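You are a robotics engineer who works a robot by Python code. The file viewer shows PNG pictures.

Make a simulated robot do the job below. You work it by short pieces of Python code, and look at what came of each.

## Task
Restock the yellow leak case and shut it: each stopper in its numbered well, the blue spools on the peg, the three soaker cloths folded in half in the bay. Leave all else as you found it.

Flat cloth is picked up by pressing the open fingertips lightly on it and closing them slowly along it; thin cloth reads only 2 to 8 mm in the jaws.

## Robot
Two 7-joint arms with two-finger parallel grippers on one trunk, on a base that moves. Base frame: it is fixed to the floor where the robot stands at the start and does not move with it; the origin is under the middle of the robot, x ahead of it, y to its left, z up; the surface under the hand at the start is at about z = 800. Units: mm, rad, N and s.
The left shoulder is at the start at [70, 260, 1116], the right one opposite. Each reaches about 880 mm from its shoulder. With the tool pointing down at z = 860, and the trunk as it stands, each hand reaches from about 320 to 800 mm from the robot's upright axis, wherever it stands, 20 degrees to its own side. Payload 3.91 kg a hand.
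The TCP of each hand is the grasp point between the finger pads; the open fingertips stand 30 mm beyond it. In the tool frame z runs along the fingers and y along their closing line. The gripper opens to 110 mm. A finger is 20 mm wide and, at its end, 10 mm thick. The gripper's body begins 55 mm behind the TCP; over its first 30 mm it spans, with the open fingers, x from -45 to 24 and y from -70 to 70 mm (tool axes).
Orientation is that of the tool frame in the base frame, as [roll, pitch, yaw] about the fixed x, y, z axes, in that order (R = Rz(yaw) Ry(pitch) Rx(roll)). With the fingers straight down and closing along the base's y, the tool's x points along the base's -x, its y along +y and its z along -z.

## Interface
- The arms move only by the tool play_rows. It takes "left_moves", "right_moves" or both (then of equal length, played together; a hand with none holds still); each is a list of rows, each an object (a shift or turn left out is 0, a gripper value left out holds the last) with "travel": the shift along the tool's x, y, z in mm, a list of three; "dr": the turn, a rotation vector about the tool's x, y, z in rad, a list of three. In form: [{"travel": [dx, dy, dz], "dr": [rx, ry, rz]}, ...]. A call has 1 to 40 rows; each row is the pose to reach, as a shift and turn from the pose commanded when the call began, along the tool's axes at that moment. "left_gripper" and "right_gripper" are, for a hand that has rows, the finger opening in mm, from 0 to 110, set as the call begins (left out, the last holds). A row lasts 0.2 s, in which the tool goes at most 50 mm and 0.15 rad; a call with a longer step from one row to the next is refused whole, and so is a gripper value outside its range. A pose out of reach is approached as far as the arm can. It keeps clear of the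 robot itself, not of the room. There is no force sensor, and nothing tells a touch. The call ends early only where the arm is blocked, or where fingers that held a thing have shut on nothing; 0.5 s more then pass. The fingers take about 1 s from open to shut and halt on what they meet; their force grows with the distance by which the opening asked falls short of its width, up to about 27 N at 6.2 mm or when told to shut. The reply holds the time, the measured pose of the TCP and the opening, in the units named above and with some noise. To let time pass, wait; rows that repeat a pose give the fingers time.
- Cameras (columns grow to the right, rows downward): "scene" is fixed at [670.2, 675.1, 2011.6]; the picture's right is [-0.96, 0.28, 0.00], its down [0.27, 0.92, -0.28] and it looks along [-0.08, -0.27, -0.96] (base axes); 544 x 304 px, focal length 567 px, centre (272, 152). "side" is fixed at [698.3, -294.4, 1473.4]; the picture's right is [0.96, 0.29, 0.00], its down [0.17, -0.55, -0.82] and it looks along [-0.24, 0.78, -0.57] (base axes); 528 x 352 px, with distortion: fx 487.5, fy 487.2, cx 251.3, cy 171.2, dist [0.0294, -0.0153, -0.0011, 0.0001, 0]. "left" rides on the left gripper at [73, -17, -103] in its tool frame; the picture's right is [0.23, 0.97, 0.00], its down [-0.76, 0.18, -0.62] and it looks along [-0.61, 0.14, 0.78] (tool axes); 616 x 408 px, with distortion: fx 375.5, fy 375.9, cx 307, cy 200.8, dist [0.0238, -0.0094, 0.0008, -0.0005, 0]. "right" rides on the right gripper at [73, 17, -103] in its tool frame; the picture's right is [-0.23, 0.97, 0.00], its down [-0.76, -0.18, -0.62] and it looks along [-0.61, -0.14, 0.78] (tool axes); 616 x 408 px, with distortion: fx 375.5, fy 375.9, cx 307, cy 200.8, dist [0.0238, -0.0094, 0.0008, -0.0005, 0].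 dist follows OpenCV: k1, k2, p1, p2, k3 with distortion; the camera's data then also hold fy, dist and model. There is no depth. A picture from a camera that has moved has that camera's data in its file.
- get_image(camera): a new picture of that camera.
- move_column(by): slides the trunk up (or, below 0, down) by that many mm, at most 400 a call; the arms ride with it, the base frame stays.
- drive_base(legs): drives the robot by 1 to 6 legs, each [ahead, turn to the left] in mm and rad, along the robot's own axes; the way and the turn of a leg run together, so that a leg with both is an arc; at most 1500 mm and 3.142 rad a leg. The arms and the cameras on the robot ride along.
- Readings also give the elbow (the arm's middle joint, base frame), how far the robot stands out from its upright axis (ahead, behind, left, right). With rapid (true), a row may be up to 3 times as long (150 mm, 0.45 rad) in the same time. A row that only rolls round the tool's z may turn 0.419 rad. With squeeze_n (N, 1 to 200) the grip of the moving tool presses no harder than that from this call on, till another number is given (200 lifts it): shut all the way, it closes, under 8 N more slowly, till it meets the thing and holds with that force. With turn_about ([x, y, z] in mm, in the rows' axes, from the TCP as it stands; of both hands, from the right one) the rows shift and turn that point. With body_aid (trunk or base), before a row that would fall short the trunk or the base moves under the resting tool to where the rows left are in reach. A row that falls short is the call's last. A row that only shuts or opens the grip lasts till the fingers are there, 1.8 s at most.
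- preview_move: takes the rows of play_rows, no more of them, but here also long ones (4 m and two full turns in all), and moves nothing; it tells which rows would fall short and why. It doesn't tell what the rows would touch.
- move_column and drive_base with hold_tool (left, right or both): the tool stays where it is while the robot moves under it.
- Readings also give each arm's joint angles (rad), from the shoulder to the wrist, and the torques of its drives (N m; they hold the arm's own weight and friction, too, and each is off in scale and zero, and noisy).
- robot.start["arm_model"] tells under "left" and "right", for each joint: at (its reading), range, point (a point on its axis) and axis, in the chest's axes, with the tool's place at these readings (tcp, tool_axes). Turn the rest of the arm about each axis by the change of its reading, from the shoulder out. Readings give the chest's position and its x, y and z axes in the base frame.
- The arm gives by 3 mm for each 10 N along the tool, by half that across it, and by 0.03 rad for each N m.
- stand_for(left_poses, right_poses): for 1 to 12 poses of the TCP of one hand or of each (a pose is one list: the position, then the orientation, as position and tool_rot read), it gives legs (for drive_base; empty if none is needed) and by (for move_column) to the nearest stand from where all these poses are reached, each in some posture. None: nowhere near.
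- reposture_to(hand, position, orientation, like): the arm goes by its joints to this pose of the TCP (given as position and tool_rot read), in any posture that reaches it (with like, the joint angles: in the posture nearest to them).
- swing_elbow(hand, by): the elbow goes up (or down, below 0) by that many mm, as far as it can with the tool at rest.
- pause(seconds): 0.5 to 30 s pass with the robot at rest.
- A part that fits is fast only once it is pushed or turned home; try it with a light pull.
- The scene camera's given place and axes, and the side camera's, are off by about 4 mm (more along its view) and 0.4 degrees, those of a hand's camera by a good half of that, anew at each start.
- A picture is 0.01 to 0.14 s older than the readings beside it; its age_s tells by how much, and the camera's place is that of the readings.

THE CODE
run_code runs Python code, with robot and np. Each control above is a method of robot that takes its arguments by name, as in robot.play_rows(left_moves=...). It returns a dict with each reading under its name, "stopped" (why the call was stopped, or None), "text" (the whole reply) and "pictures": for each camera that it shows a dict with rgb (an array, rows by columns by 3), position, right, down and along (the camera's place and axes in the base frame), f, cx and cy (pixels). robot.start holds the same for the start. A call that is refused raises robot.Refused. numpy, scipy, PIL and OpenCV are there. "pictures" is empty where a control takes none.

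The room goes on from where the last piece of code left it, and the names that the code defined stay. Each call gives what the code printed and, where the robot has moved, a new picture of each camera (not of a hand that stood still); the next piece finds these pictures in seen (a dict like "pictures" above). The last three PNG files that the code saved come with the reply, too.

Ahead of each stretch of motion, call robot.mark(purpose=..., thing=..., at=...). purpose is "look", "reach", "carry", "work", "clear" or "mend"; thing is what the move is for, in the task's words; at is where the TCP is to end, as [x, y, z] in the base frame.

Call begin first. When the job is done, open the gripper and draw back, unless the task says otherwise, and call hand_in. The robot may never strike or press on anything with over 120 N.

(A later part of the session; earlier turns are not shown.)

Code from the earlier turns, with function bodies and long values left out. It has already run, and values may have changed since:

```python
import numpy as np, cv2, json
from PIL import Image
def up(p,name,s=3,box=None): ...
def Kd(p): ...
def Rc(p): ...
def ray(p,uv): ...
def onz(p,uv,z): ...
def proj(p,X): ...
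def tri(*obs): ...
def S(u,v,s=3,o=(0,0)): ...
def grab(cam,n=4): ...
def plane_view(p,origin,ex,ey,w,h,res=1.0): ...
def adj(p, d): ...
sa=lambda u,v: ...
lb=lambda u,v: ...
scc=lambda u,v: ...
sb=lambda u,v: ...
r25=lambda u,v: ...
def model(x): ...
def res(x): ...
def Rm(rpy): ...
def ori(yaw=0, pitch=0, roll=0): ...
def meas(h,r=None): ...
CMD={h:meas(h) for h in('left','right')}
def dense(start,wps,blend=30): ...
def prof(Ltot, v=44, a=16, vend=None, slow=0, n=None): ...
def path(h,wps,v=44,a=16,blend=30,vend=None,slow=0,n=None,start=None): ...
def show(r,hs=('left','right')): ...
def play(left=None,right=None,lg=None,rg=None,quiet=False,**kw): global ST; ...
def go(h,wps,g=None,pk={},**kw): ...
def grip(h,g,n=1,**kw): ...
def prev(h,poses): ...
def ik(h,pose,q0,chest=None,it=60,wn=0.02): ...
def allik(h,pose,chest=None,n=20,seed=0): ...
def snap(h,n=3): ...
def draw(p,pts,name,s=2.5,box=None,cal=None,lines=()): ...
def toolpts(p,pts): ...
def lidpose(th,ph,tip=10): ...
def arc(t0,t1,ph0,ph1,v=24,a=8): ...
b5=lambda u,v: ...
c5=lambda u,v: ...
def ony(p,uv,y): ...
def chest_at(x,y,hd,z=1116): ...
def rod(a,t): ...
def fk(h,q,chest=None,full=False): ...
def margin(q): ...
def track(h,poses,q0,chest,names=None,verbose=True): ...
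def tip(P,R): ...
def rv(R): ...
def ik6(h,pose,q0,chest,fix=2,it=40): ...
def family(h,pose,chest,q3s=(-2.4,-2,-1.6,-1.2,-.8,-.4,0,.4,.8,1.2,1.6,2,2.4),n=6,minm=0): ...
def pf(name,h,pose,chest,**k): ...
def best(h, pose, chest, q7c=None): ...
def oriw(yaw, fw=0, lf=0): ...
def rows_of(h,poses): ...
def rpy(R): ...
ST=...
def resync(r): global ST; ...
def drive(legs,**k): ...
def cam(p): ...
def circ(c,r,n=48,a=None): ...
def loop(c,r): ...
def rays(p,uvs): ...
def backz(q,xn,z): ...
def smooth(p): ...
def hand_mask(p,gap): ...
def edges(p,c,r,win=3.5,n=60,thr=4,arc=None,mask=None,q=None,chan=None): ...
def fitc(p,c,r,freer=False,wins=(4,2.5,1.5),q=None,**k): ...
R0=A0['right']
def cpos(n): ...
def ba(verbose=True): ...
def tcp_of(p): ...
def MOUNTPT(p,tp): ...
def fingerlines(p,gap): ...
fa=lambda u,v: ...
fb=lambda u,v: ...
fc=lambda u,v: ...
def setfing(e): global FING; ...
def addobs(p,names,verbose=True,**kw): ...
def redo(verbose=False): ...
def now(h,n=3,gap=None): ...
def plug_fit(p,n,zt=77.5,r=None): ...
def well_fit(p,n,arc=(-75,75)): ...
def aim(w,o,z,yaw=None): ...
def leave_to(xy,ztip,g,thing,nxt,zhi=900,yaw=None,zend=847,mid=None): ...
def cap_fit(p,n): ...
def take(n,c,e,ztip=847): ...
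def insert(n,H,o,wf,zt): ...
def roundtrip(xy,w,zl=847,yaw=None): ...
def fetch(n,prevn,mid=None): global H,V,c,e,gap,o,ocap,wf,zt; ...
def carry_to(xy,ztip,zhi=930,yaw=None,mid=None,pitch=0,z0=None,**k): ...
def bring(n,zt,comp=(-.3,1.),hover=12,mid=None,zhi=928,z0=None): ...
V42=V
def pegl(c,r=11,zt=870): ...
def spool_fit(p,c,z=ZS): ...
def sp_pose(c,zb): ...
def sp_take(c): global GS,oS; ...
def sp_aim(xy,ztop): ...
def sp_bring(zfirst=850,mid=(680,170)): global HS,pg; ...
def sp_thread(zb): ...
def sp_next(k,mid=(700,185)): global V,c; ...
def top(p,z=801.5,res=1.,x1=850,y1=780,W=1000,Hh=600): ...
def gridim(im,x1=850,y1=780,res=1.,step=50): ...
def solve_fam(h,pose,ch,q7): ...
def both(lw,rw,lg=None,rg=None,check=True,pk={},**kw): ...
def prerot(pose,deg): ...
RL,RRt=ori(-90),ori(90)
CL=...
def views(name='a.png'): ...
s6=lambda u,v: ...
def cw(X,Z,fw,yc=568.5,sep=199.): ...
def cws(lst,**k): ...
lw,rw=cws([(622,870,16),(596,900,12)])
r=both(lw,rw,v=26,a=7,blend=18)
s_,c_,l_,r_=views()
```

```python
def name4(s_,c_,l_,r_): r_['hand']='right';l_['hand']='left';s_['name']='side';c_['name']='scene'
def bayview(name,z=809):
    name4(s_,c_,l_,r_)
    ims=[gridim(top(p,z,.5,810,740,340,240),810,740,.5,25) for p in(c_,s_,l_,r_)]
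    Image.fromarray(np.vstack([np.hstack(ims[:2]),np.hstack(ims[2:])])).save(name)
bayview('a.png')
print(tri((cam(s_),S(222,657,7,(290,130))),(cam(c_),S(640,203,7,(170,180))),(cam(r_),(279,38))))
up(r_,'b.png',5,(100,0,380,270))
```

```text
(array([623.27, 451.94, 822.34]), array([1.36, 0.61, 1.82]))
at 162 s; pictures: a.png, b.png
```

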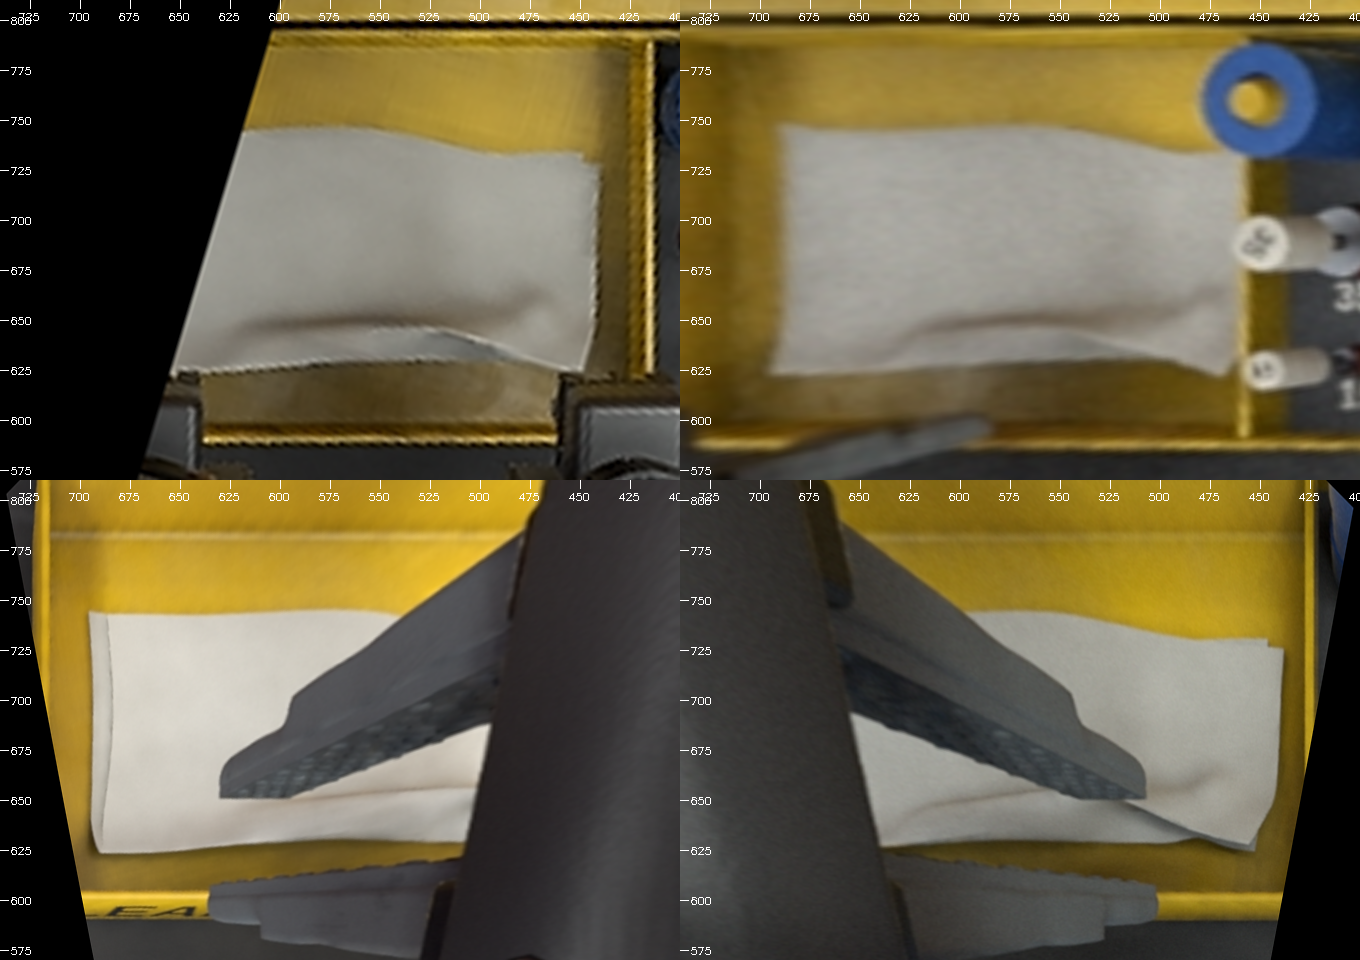

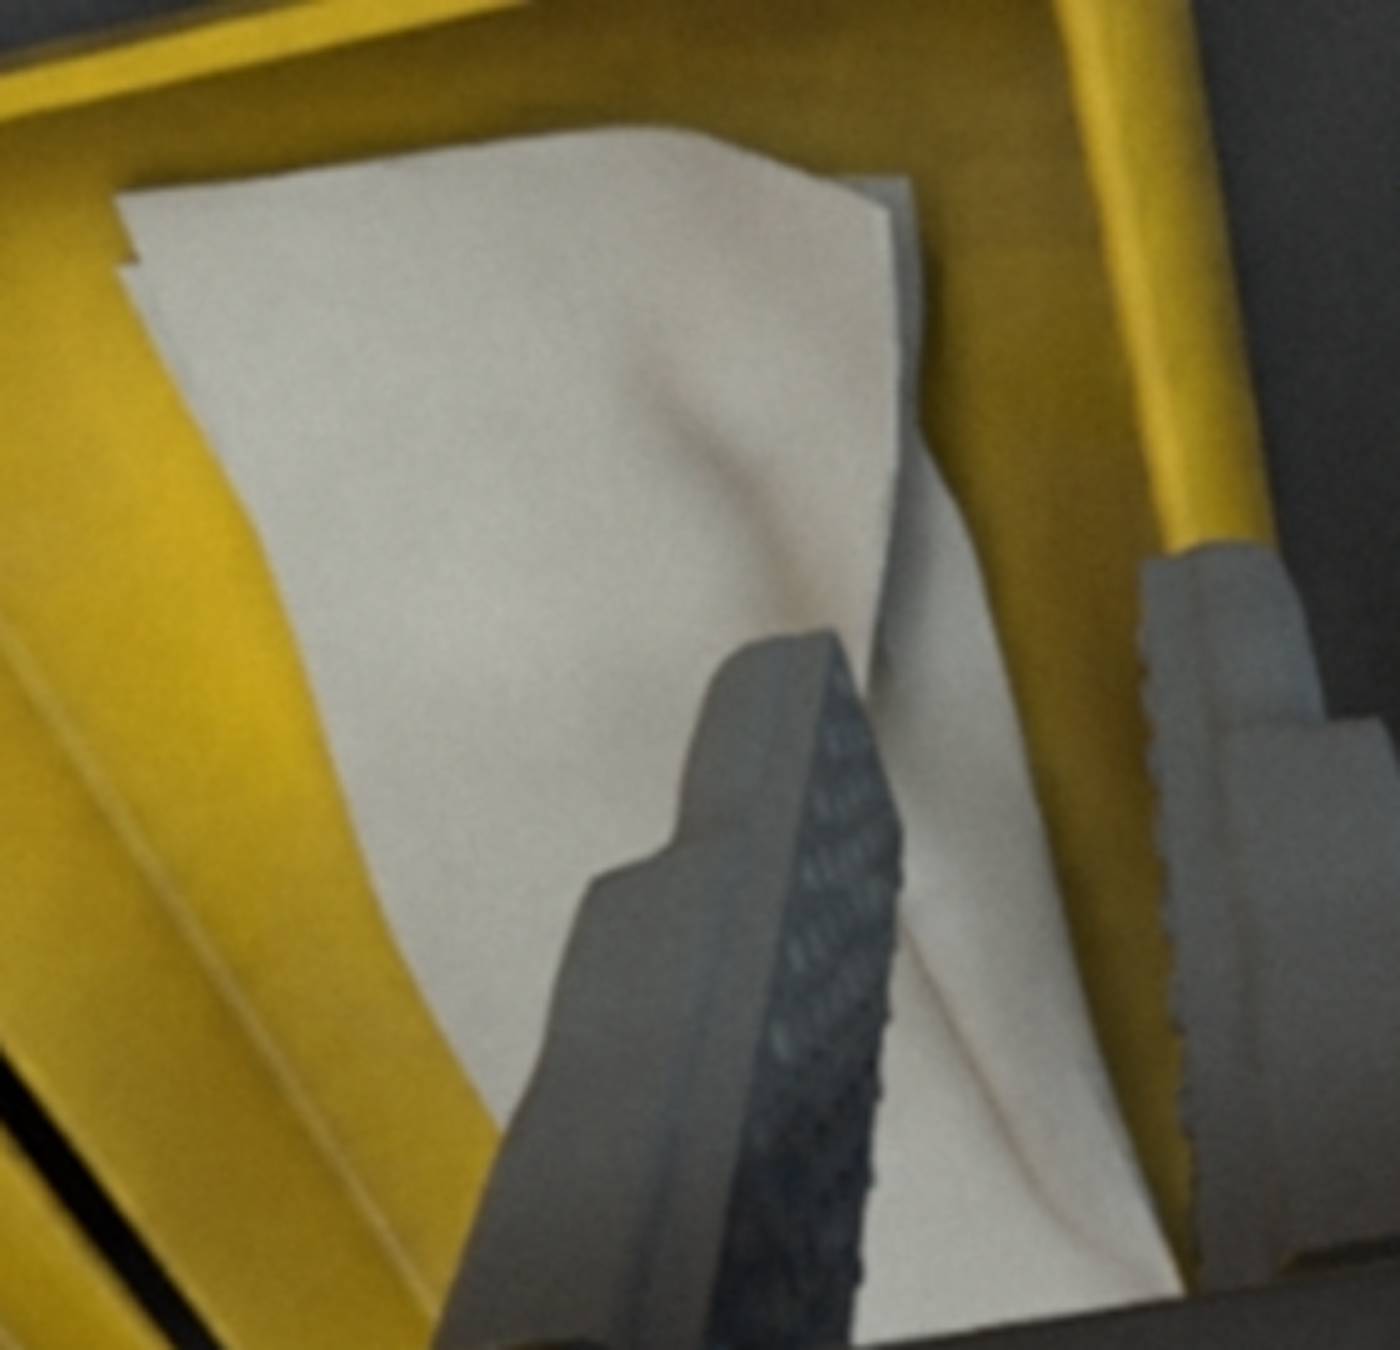

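```python
a,b=CL['blue']
RLb,RRb=ori(-92.5),ori(87.5)
robot.mark(purpose='reach',thing='blue soaker cloth',at=[426.,230.,830.])
lw=[tip((505,560,895),oriw(-90,6)),tip((*a,850),RLb),tip((*a,800.6),RLb)]
rw=[tip((500,361,895),oriw(90,6)),tip((*b,850),RRb),tip((*b,800.6),RRb)]
l2=[tip((*a,880),RLb),tip((470,470,985),RL)];r2=[tip((*b,880),RRb),tip((470,271,985),RRt)]
t=robot.preview_move(left_moves=rows_of('left',lw+l2+[cw(560,988,14)[0]]),right_moves=rows_of('right',rw+r2+[cw(560,988,14)[1]]));print(t['text'])
if 'every row' in t['text']:
    r=both(lw,rw,lg=60,rg=60,v=42,a=12,vend=4,slow=6,blend=25)
    for h in CMD:
        p=now(h,2);print(h,'tip',tcp_of(p)[0]-[0,0,30])
```

```text
every row is in reach
left [430.  330.6 831.7] err [-1.   0.6  1.1] [-0.   -0.09 -0.12] gap 59.5 q [1.527, -0.295, -1.984, 1.401, -1.168, 0.024, 1.299] tq [16.21, 0.09, 5.66, 0.16, 0.03, -0.16, 0.19] elb [348.0, 531.0, 1189.0]
right [421.7 131.3 831.6] err [-0.3  0.3  1. ] [-0.12 -0.09  0.08] gap 59.8 q [1.538, 0.723, -2.101, 2.309, -1.162, -0.382, 1.922] tq [14.7, 1.07, 7.5, -0.38, 0.38, 0.34, 0.34] elb [519.0, -60.0, 1191.0]
t 165.1 stopped None chest [-3.3, 264.6, 1217.1]
left tip [431.11 330.34 802.02]
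right tip [421.74 130.97 801.72]
at 165 s; pictures: scene, right, left, side
```

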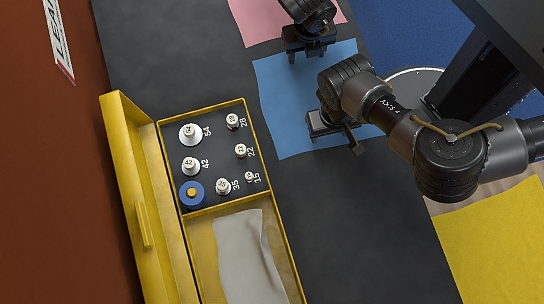

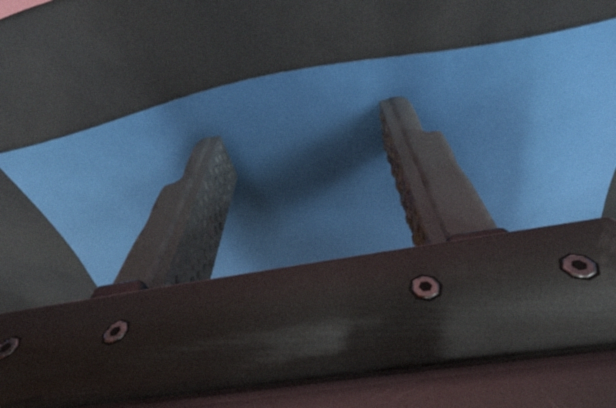

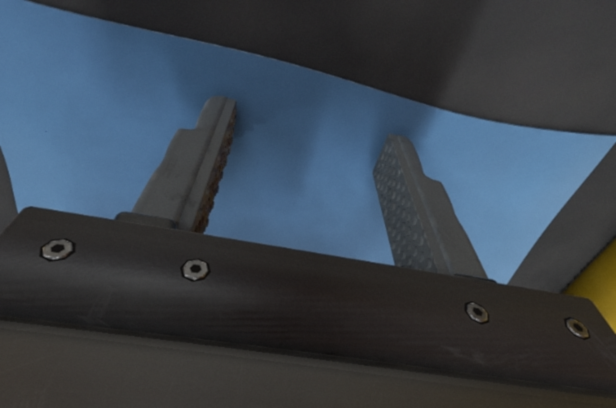

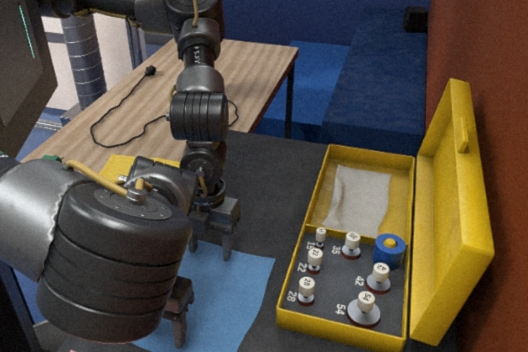

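```python
r=play(left=[CMD['left']],right=[CMD['right']],lg=0,rg=0,squeeze_n=7.5)
s_,c_,l_,r_=views()
up(np.hstack([l_['rgb'][30:270,160:460],r_['rgb'][30:270,160:460]]),'a.png',2.5)
```

```text
left [430.3 330.1 831.7] err [-0.7  0.1  1.1] [ 0.16 -0.33  0.1 ] gap 2.4 q [1.527, -0.298, -1.983, 1.4, -1.171, 0.019, 1.304] tq [15.85, 0.54, 5.91, 0.01, 0.07, 0.09, 0.12] elb [348.0, 530.0, 1189.0]
right [422.4 131.5 831.7] err [0.4 0.5 1.1] [ 0.11 -0.1   0.02] gap 2.7 q [1.536, 0.728, -2.096, 2.309, -1.161, -0.382, 1.918] tq [14.33, 1.24, 7.67, -0.21, 0.16, 0.32, 0.35] elb [518.0, -62.0, 1191.0]
t 169.7 stopped None chest [-3.3, 264.7, 1217.0]
at 170 s; pictures: scene, right, left, side, a.png
```

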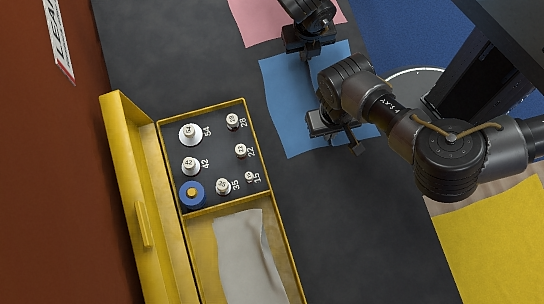

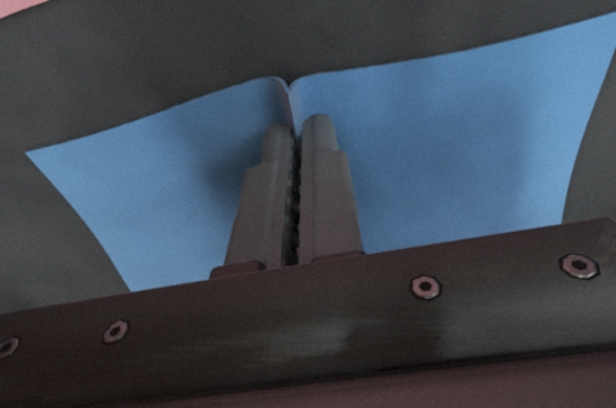

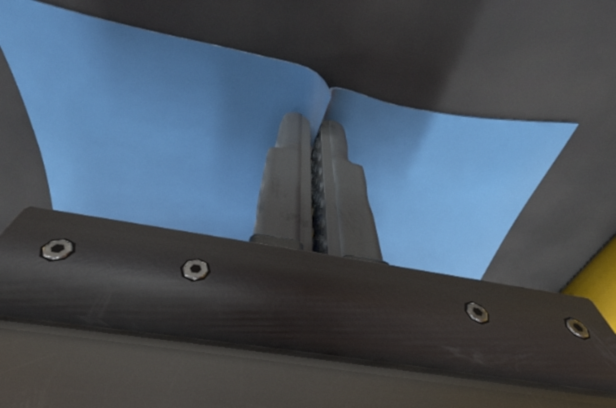

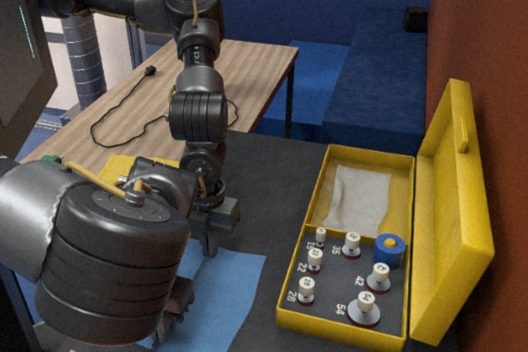

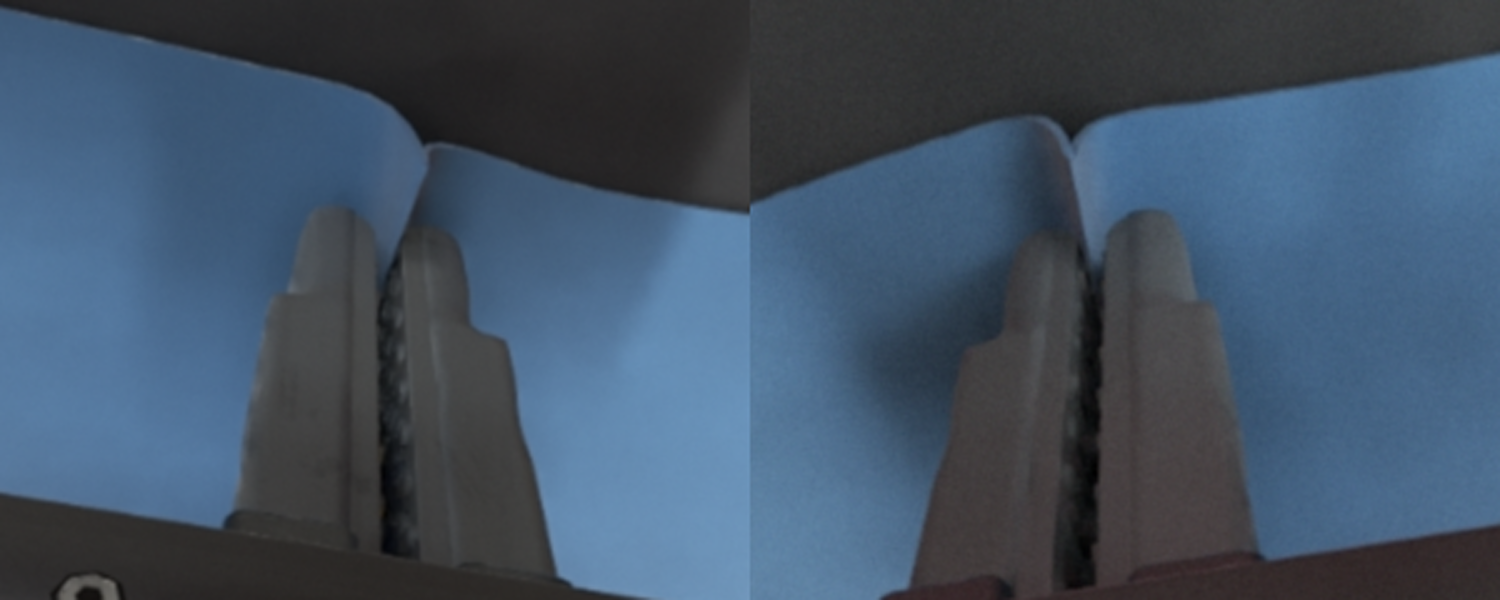

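```python
robot.mark(purpose='carry',thing='blue soaker cloth',at=[640.,569.,848.])
l3,r3=cws([(555,990,13),(720,988,38),(756,946,43)])
lw=[tip((a[0]+4,a[1]+8,915),RLb),tip((462,500,985),RL)]+l3;rw=[tip((b[0]+4,b[1]+8,915),RRb),tip((462,301,985),RRt)]+r3
def both_sync(lw,rw,lg=None,rg=None,pk={},blend=30,**kw):
    # both hands on one clock, so that their spacing stays
    fl,Ll=dense(CMD['left'],lw,blend);fr,Lr=dense(CMD['right'],rw,blend)
    ss=prof(max(Ll,Lr),**kw)/max(Ll,Lr)
    lp=[fl(s*Ll) for s in ss];rp=[fr(s*Lr) for s in ss]
    d=[np.linalg.norm((l[0]+30*l[1][:,2])-(r[0]+30*r[1][:,2])) for l,r in zip(lp,rp)];print('rows',len(ss),'spacing',min(d),max(d))
    t=robot.preview_move(left_moves=rows_of('left',lp[:40]),right_moves=rows_of('right',rp[:40]))
    if 'fall short' in t['text'] or max(d)>202: print('PREVIEW',t['text']);return None
    return play(left=lp,right=rp,lg=lg,rg=rg,**pk)
r=both_sync(lw,rw,lg=0,rg=0,pk=dict(squeeze_n=200),v=32,a=5,blend=40)
if r:
    s_,c_,l_,r_=views();up(s_,'a.png',6,(280,80,460,280))
```

```text
rows 28 spacing 199.0 199.75068936893217
left [734.9 669.  968.3] err [-0.64  1.    0.36] [0.23 0.11 0.01] gap 2.5 q [1.602, 0.08, -2.063, 0.684, -0.555, 0.101, 0.471] tq [25.24, 1.72, 4.19, -2.7, 1.16, -0.22, 0.14] elb [322.0, 672.0, 1213.0]
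right [735.  470.7 968.7] err [-0.54  1.7   0.76] [ 0.11 -0.01 -0.01] gap 2.6 q [1.676, -0.182, -2.159, 0.791, -1.068, -0.25, 1.421] tq [25.76, 2.2, 6.46, -6.03, 0.37, -0.6, 0.35] elb [465.0, 266.0, 1238.0]
t 175.9 stopped None chest [-2.8, 265.0, 1216.3]
at 177 s; pictures: scene, right, left, side, a.png
```

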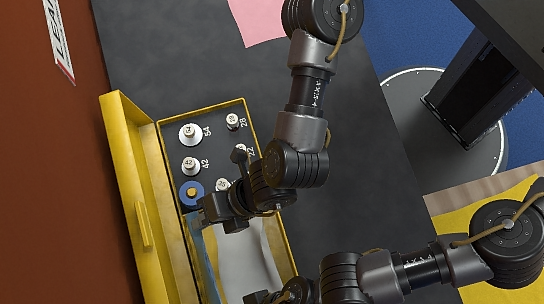

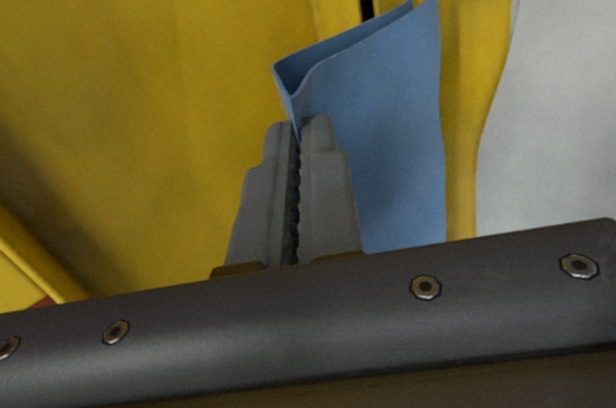

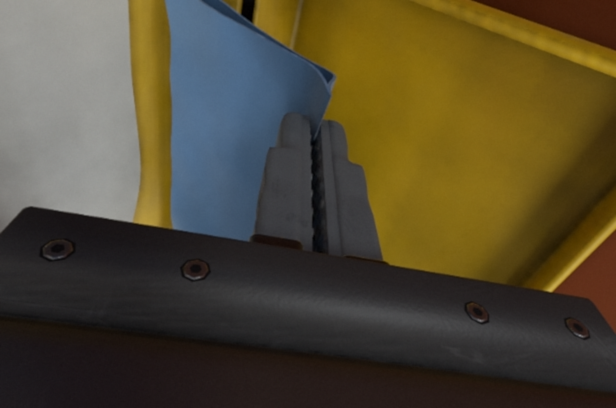

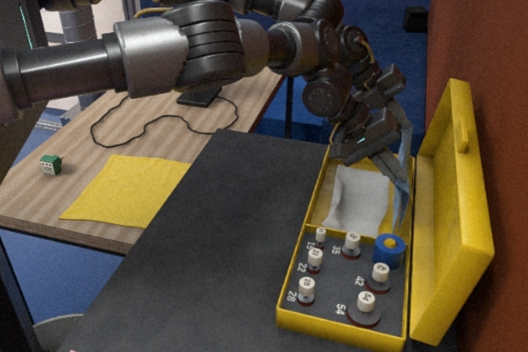

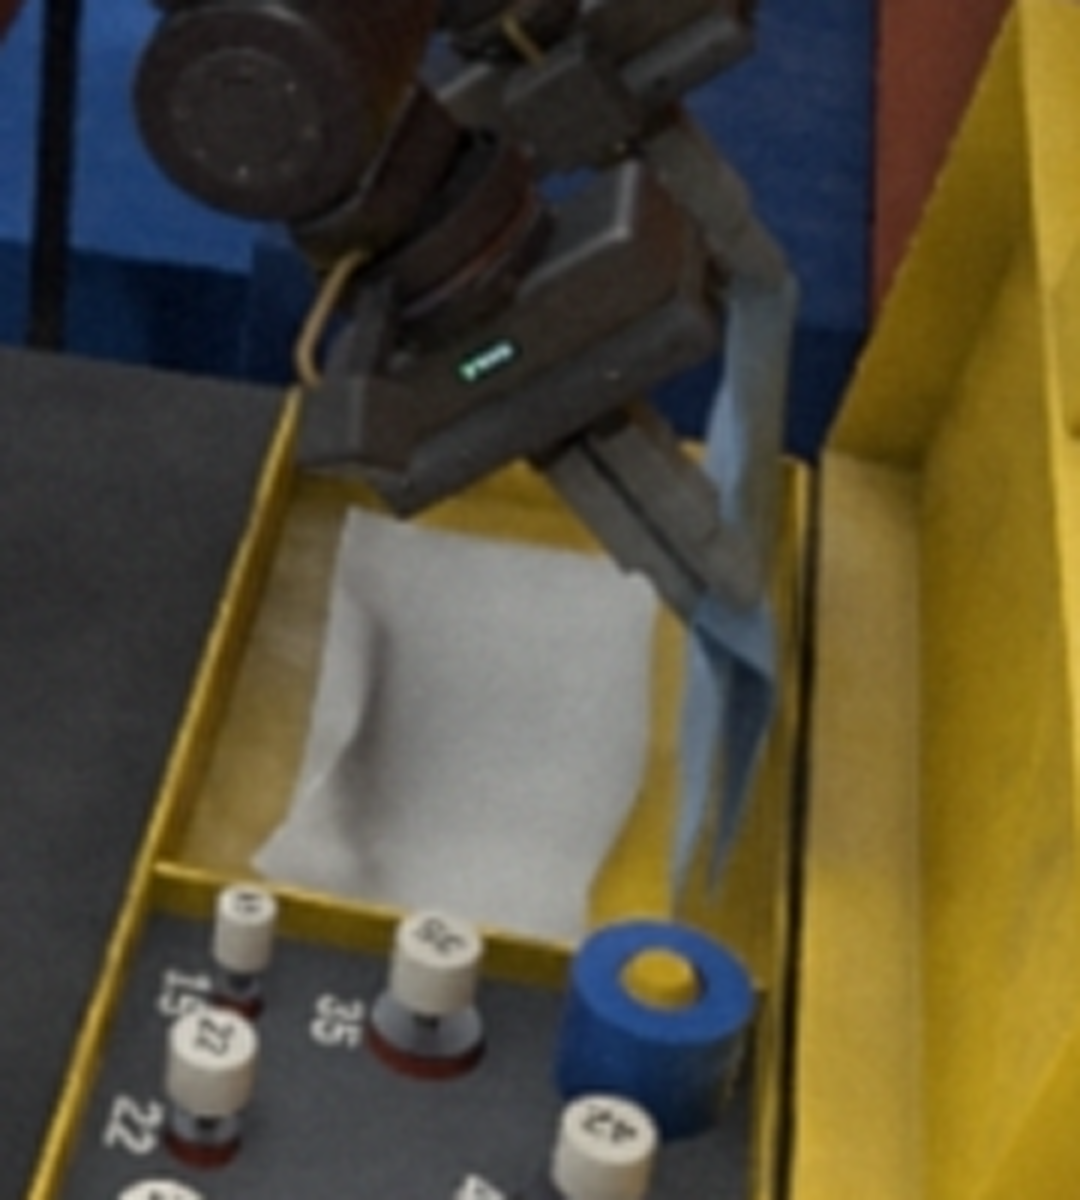

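```python
lw,rw=cws([(765,918,44),(758,897,42),(710,853,32),(661,823,22)])
r=both_sync(lw,rw,v=16,a=5,blend=14)
if r:
    s_,c_,l_,r_=views();up(np.hstack([l_['rgb'][0:300,110:510],r_['rgb'][0:300,110:510]]),'b.png',2)
```

```text
rows 13 spacing 198.9999999999999 199.0000000000001
left [649.1 668.7 850.4] err [-0.66  0.7  -0.42] [-0.   -0.32 -0.1 ] gap 2.4 q [1.494, 0.068, -2.103, 0.681, -0.777, 0.206, 0.447] tq [24.26, 0.82, 3.43, -2.86, 0.53, 0.07, 0.03] elb [321.0, 667.0, 1172.0]
right [649.3 470.2 851.2] err [-0.46  1.2   0.38] [-0.23  0.08  0.1 ] gap 2.6 q [1.47, -0.175, -1.951, 0.723, -1.157, -0.169, 1.314] tq [24.93, 0.38, 7.22, -4.38, 0.21, -0.24, 0.32] elb [462.0, 266.0, 1169.0]
t 180.4 stopped None chest [-2.7, 264.8, 1216.8]
at 181 s; pictures: scene, right, left, side, b.png
```

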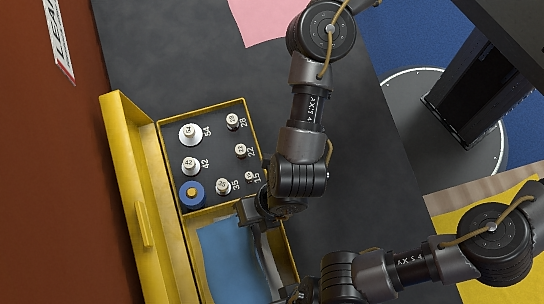

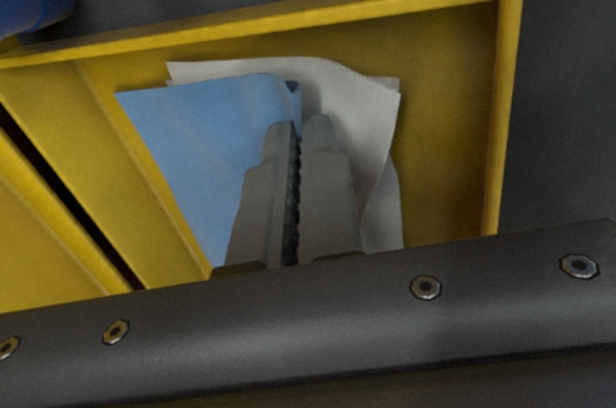

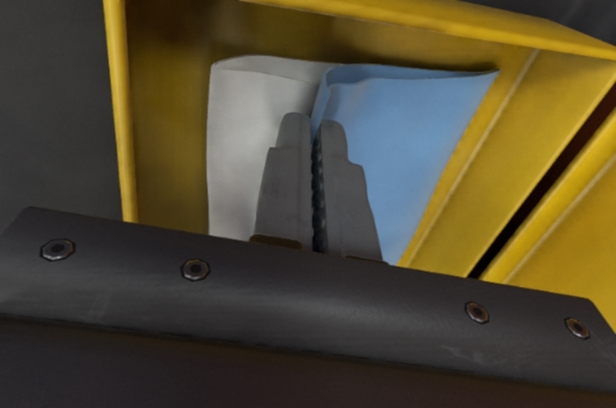

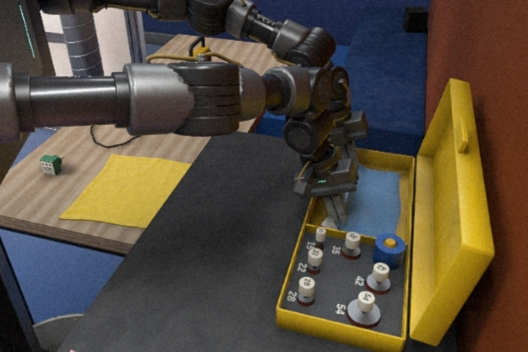

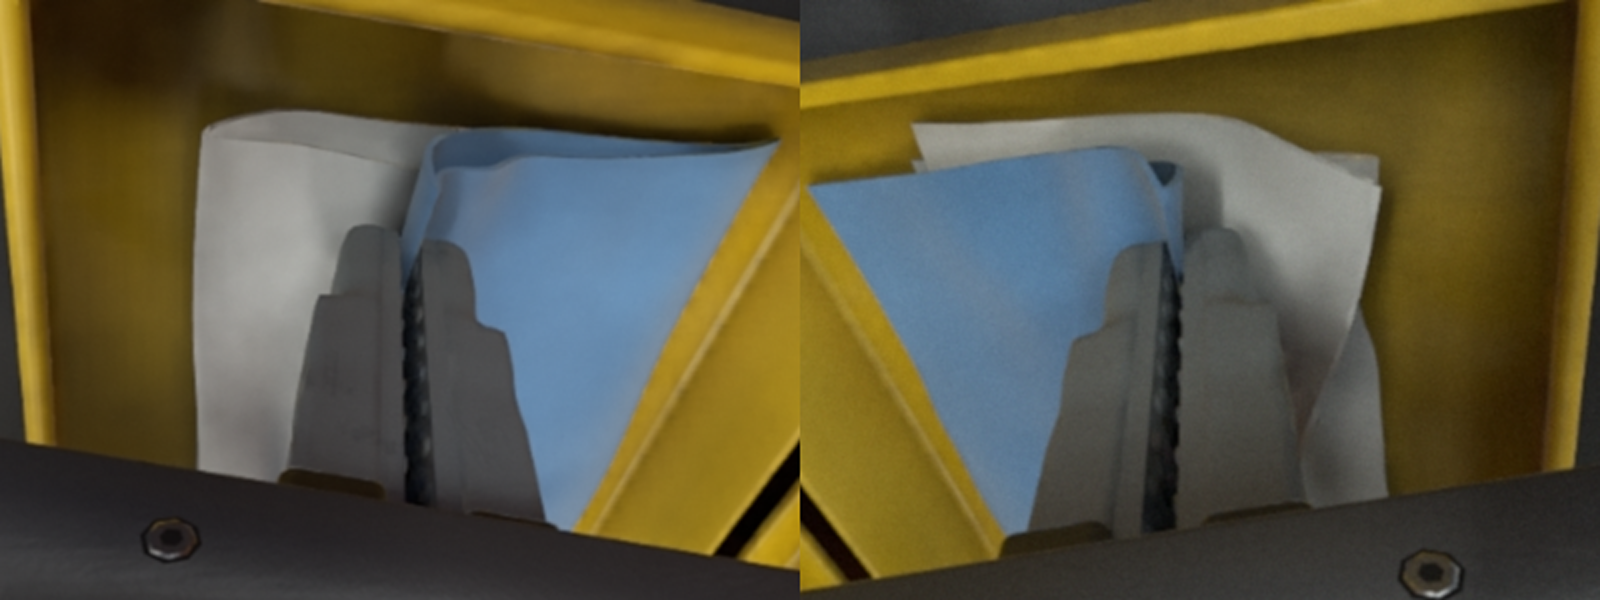

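```python
robot.mark(purpose='clear',thing='blue soaker cloth',at=[610.,569.,925.])
r=play(left=[CMD['left']],right=[CMD['right']],lg=24,rg=24,quiet=True)
lw,rw=cws([(640,872,20),(604,897,12)])
r=both(lw,rw,v=26,a=7,blend=18)
s_,c_,l_,r_=views();bayview('a.png',812)
for z in(760,780,800,820,840):
    print(z,onz(cam(R0),r25(100,20),z),onz(cam(R0),r25(325,375),z),onz(cam(V42),S(163,5,2),z),onz(cam(V42),S(45,400,2),z))
```

```text
left [597.5 669.4 926.5] err [-0.26  1.4   0.16] [-0.17 -0.3   0.01] gap 24.4 q [1.702, 0.155, -2.101, 0.962, -1.012, 0.29, 0.545] tq [23.05, 0.54, 4.62, -2.98, 0.26, 0.13, 0.06] elb [309.0, 698.0, 1246.0]
right [597.7 469.4 926.5] err [-0.06  0.4   0.16] [ 0.11 -0.18 -0.01] gap 23.6 q [1.665, -0.117, -1.927, 1.005, -1.293, 0.061, 1.511] tq [23.78, 1.05, 8.4, -4.7, 0.29, 0.04, 0.26] elb [477.0, 248.0, 1237.0]
t 183.9 stopped None chest [-2.6, 264.9, 1212.7]
760 [ 407.78 -246.51  760.  ] [ 579.87 -244.24  760.  ] [ 640.89 -233.35  760.  ] [ 819.17 -243.4   760.  ]
780 [ 406.8  -233.03  780.  ] [ 570.82 -230.86  780.  ] [ 632.07 -226.22  780.  ] [ 795.86 -235.46  780.  ]
800 [ 405.81 -219.54  800.  ] [ 561.76 -217.48  800.  ] [ 623.26 -219.1   800.  ] [ 772.56 -227.51  800.  ]
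820 [ 404.83 -206.06  820.  ] [ 552.7  -204.11  820.  ] [ 614.44 -211.97  820.  ] [ 749.25 -219.57  820.  ]
840 [ 403.84 -192.57  840.  ] [ 543.65 -190.73  840.  ] [ 605.62 -204.85  840.  ] [ 725.94 -211.63  840.  ]
at 184 s; pictures: scene, right, left, side, a.png
```

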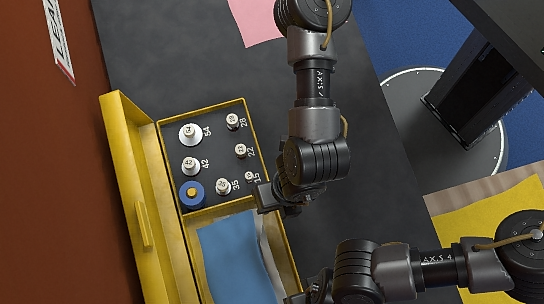

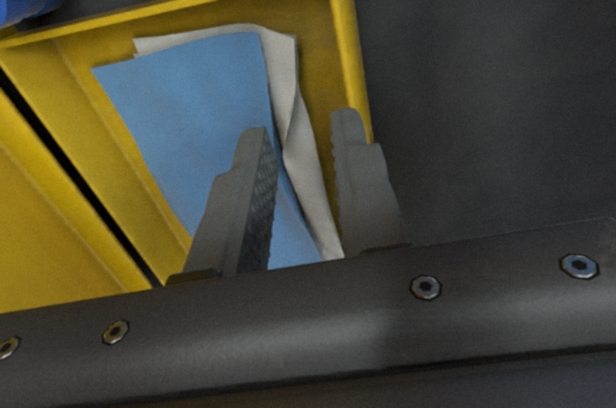

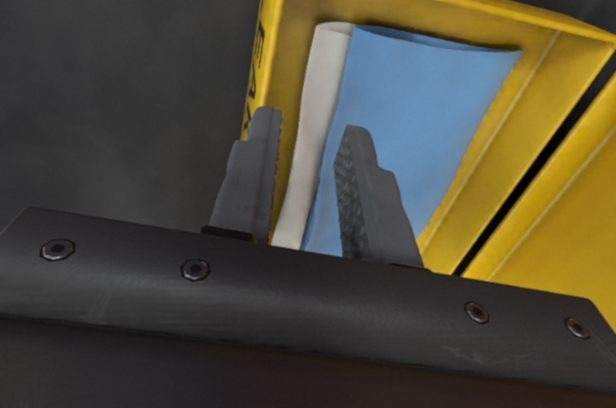

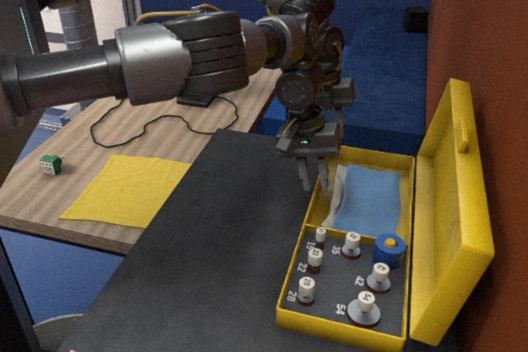

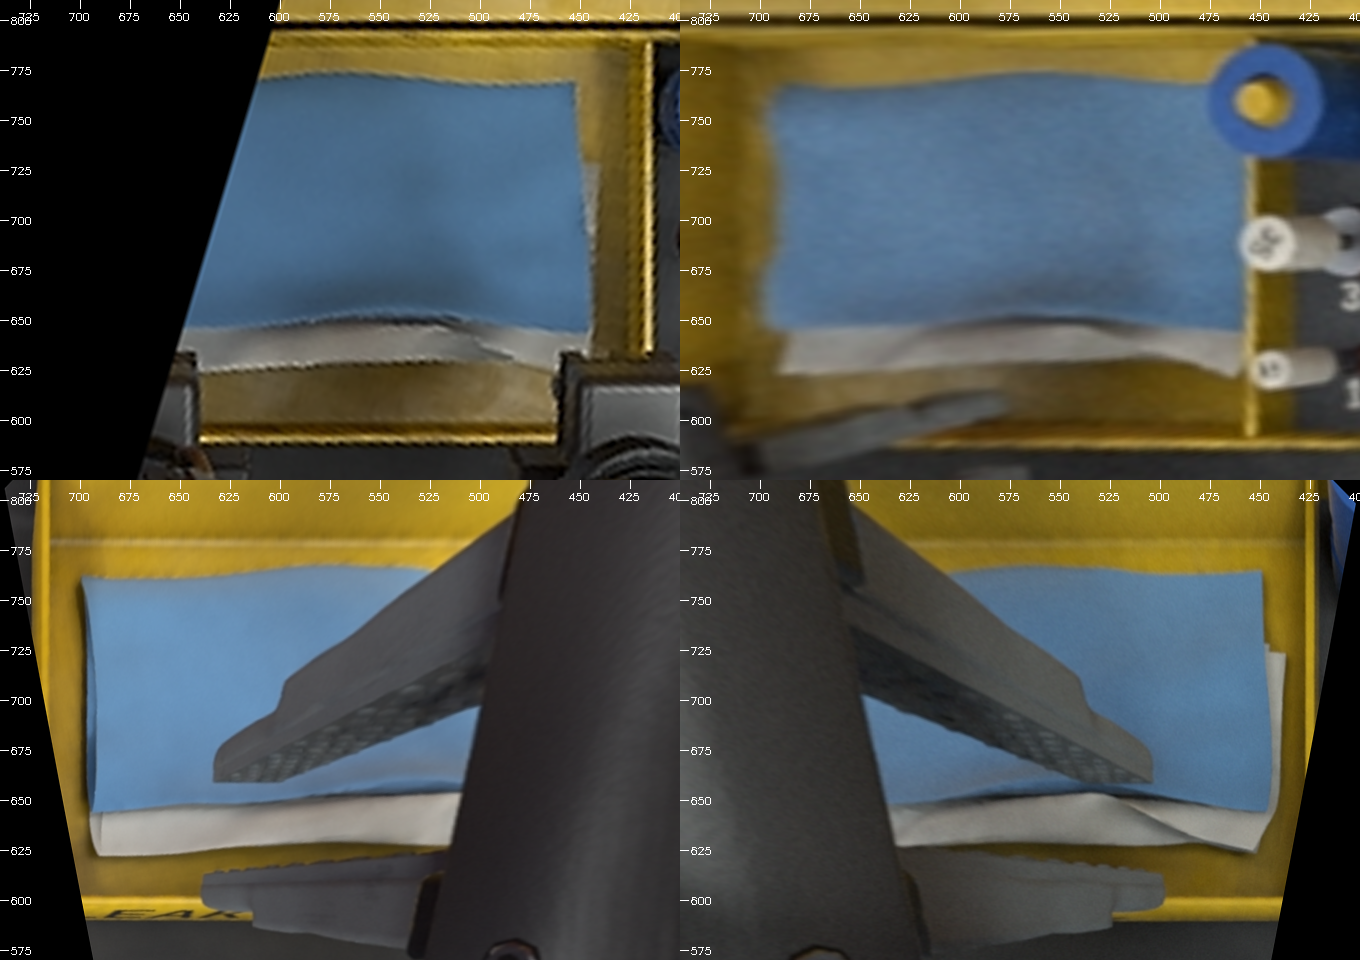

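```python
a,b=CL['pink']
hd=np.degrees(ST['robot x, y, heading'][2]);dt=-24-hd;print(hd,dt)
robot.mark(purpose='reach',thing='pink soaker cloth',at=[425.,-60.,830.])
lw=[prerot(tip((*a,890),RL),-dt)];rw=[prerot(tip((*b,890),RRt),-dt)];print(lw[0][0],rw[0][0])
r=both(lw,rw,lg=60,rg=60,v=42,a=12)
if r and not r['stopped']:
    E0={h:meas(h)[0]-CMD[h][0] for h in CMD}
    r=drive([[0,np.radians(dt)]]);show(r)
    for h in CMD: CMD[h]=(CMD[h][0]-[0,0,E0[h][2]],CMD[h][1])
    l_=grab('left',3);r_=grab('right',3);l_['hand']='left';r_['hand']='right'
    Image.fromarray(np.hstack([gridim(top(p,801.5,.5,600,110,340,340),600,110,.5,25) for p in(l_,r_)])).save('a.png')
```

```text
20.855663742761966 -44.85566374276196
[459.15 407.07 920.  ] [599.51 266.   920.  ]
left [458.6 407.7 919.8] err [-0.55  0.63 -0.2 ] [ 0.06 -0.06 -0.27] gap 60.4 q [1.714, -0.112, -1.908, 1.52, -1.225, 0.157, 2.047] tq [18.43, 2.29, 6.96, -0.56, -0.13, 0.19, 0.05] elb [340.0, 599.0, 1259.0]
right [599.5 266.3 920.3] err [-0.01  0.3   0.3 ] [ 0.15 -0.15  0.05] gap 59.6 q [1.772, 0.414, -2.063, 1.592, -1.154, 0.173, 0.752] tq [22.83, -0.13, 9.77, -4.12, 0.1, 0.17, 0.37] elb [531.0, 55.0, 1273.0]
t 186.6 stopped None chest [-2.7, 265.0, 1216.5]
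[-1.4, 264.6, -0.42] None 189.1 [-2.5, 265.0, 1216.5]
left [425.8  41.2 919.9] err [0. 0. 0.] [0. 0. 0.] gap 60.4 q [1.714, -0.11, -1.908, 1.52, -1.225, 0.157, 2.046] tq [18.06, 1.99, 6.67, -0.62, -0.01, 0.17, 0.12] elb [476.0, 260.0, 1259.0]
right [ 425.4 -158.2  920.3] err [0. 0. 0.] [0. 0. 0.] gap 59.6 q [1.772, 0.414, -2.061, 1.593, -1.154, 0.171, 0.754] tq [22.38, -0.01, 9.6, -4.1, 0.07, 0.17, 0.32] elb [228.0, -260.0, 1273.0]
t 189.1 stopped None chest [-2.5, 265.0, 1216.5]
at 189 s; pictures: scene, right, left, side, a.png
```

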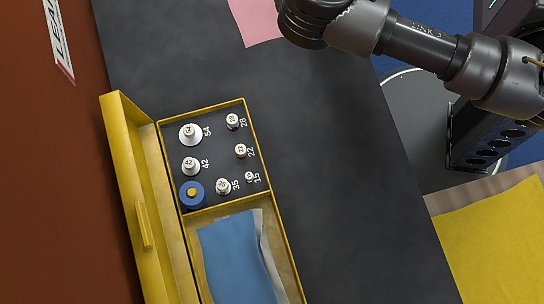

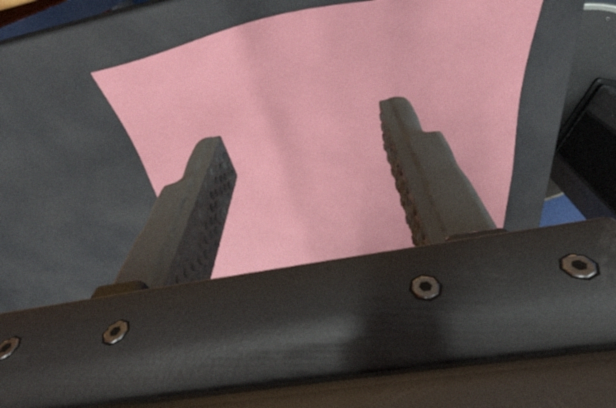

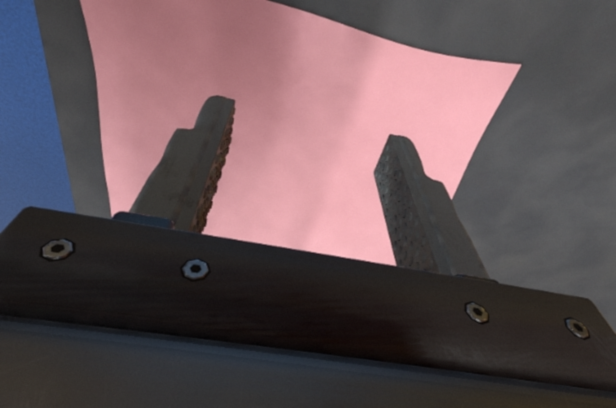

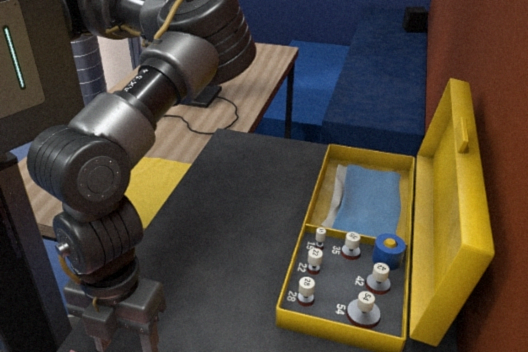

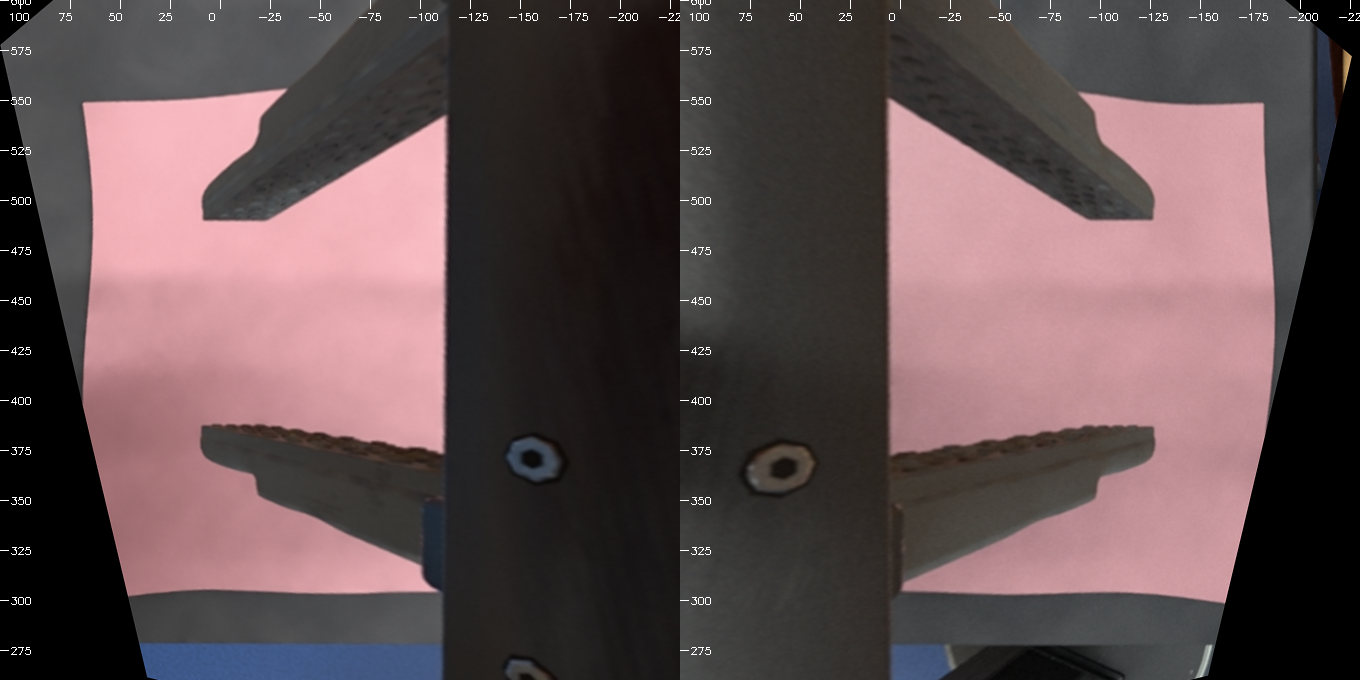

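```python
a,b=np.array([426.,40]),np.array([424.,-159.])
r=both([tip((*a,800.6),RL)],[tip((*b,800.6),RRt)],v=28,a=10,vend=4,slow=6)
ez=[meas(h)[0][2]-CMD[h][0][2] for h in CMD];print(ez)
if all(.6<e<1.8 for e in ez):
    r=play(left=[CMD['left']],right=[CMD['right']],lg=0,rg=0,squeeze_n=7.5)
s_,c_,l_,r_=views()
up(np.hstack([l_['rgb'][30:270,160:460],r_['rgb'][30:270,160:460]]),'a.png',2.5)
```

```text
left [425.4  40.  831.8] err [-0.6  0.   1.2] [-0.11 -0.09 -0.22] gap 60.4 q [1.543, -0.145, -2.002, 1.395, -1.145, 0.045, 1.965] tq [18.27, 1.54, 5.41, -0.01, -0.46, 0.23, 0.16] elb [471.0, 250.0, 1194.0]
right [ 423.7 -159.2  831.8] err [-0.3 -0.2  1.2] [ 0.   -0.21  0.1 ] gap 59.6 q [1.597, 0.386, -2.096, 1.482, -1.056, 0.065, 0.691] tq [20.99, 0.21, 8.37, -3.59, 0.25, 0.17, 0.28] elb [239.0, -254.0, 1211.0]
t 191.0 stopped None chest [-3.3, 264.5, 1216.5]
[np.float64(1.1999999999999318), np.float64(1.1999999999999318)]
left [425.5  40.7 831.7] err [-0.5  0.7  1.1] [ 0.12 -0.21  0.3 ] gap 2.8 q [1.548, -0.148, -2.014, 1.395, -1.136, 0.049, 1.979] tq [17.57, 1.05, 5.74, -0.15, -0.14, 0.08, 0.16] elb [470.0, 249.0, 1196.0]
right [ 424.2 -158.7  831.8] err [0.2 0.3 1.2] [ 0.17 -0.09 -0.01] gap 2.8 q [1.604, 0.38, -2.115, 1.48, -1.038, 0.079, 0.698] tq [21.9, 0.82, 8.53, -3.48, 0.17, 0.16, 0.34] elb [241.0, -253.0, 1213.0]
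t 195.9 stopped None chest [-3.2, 264.9, 1217.2]
at 196 s; pictures: scene, right, left, side, a.png
```

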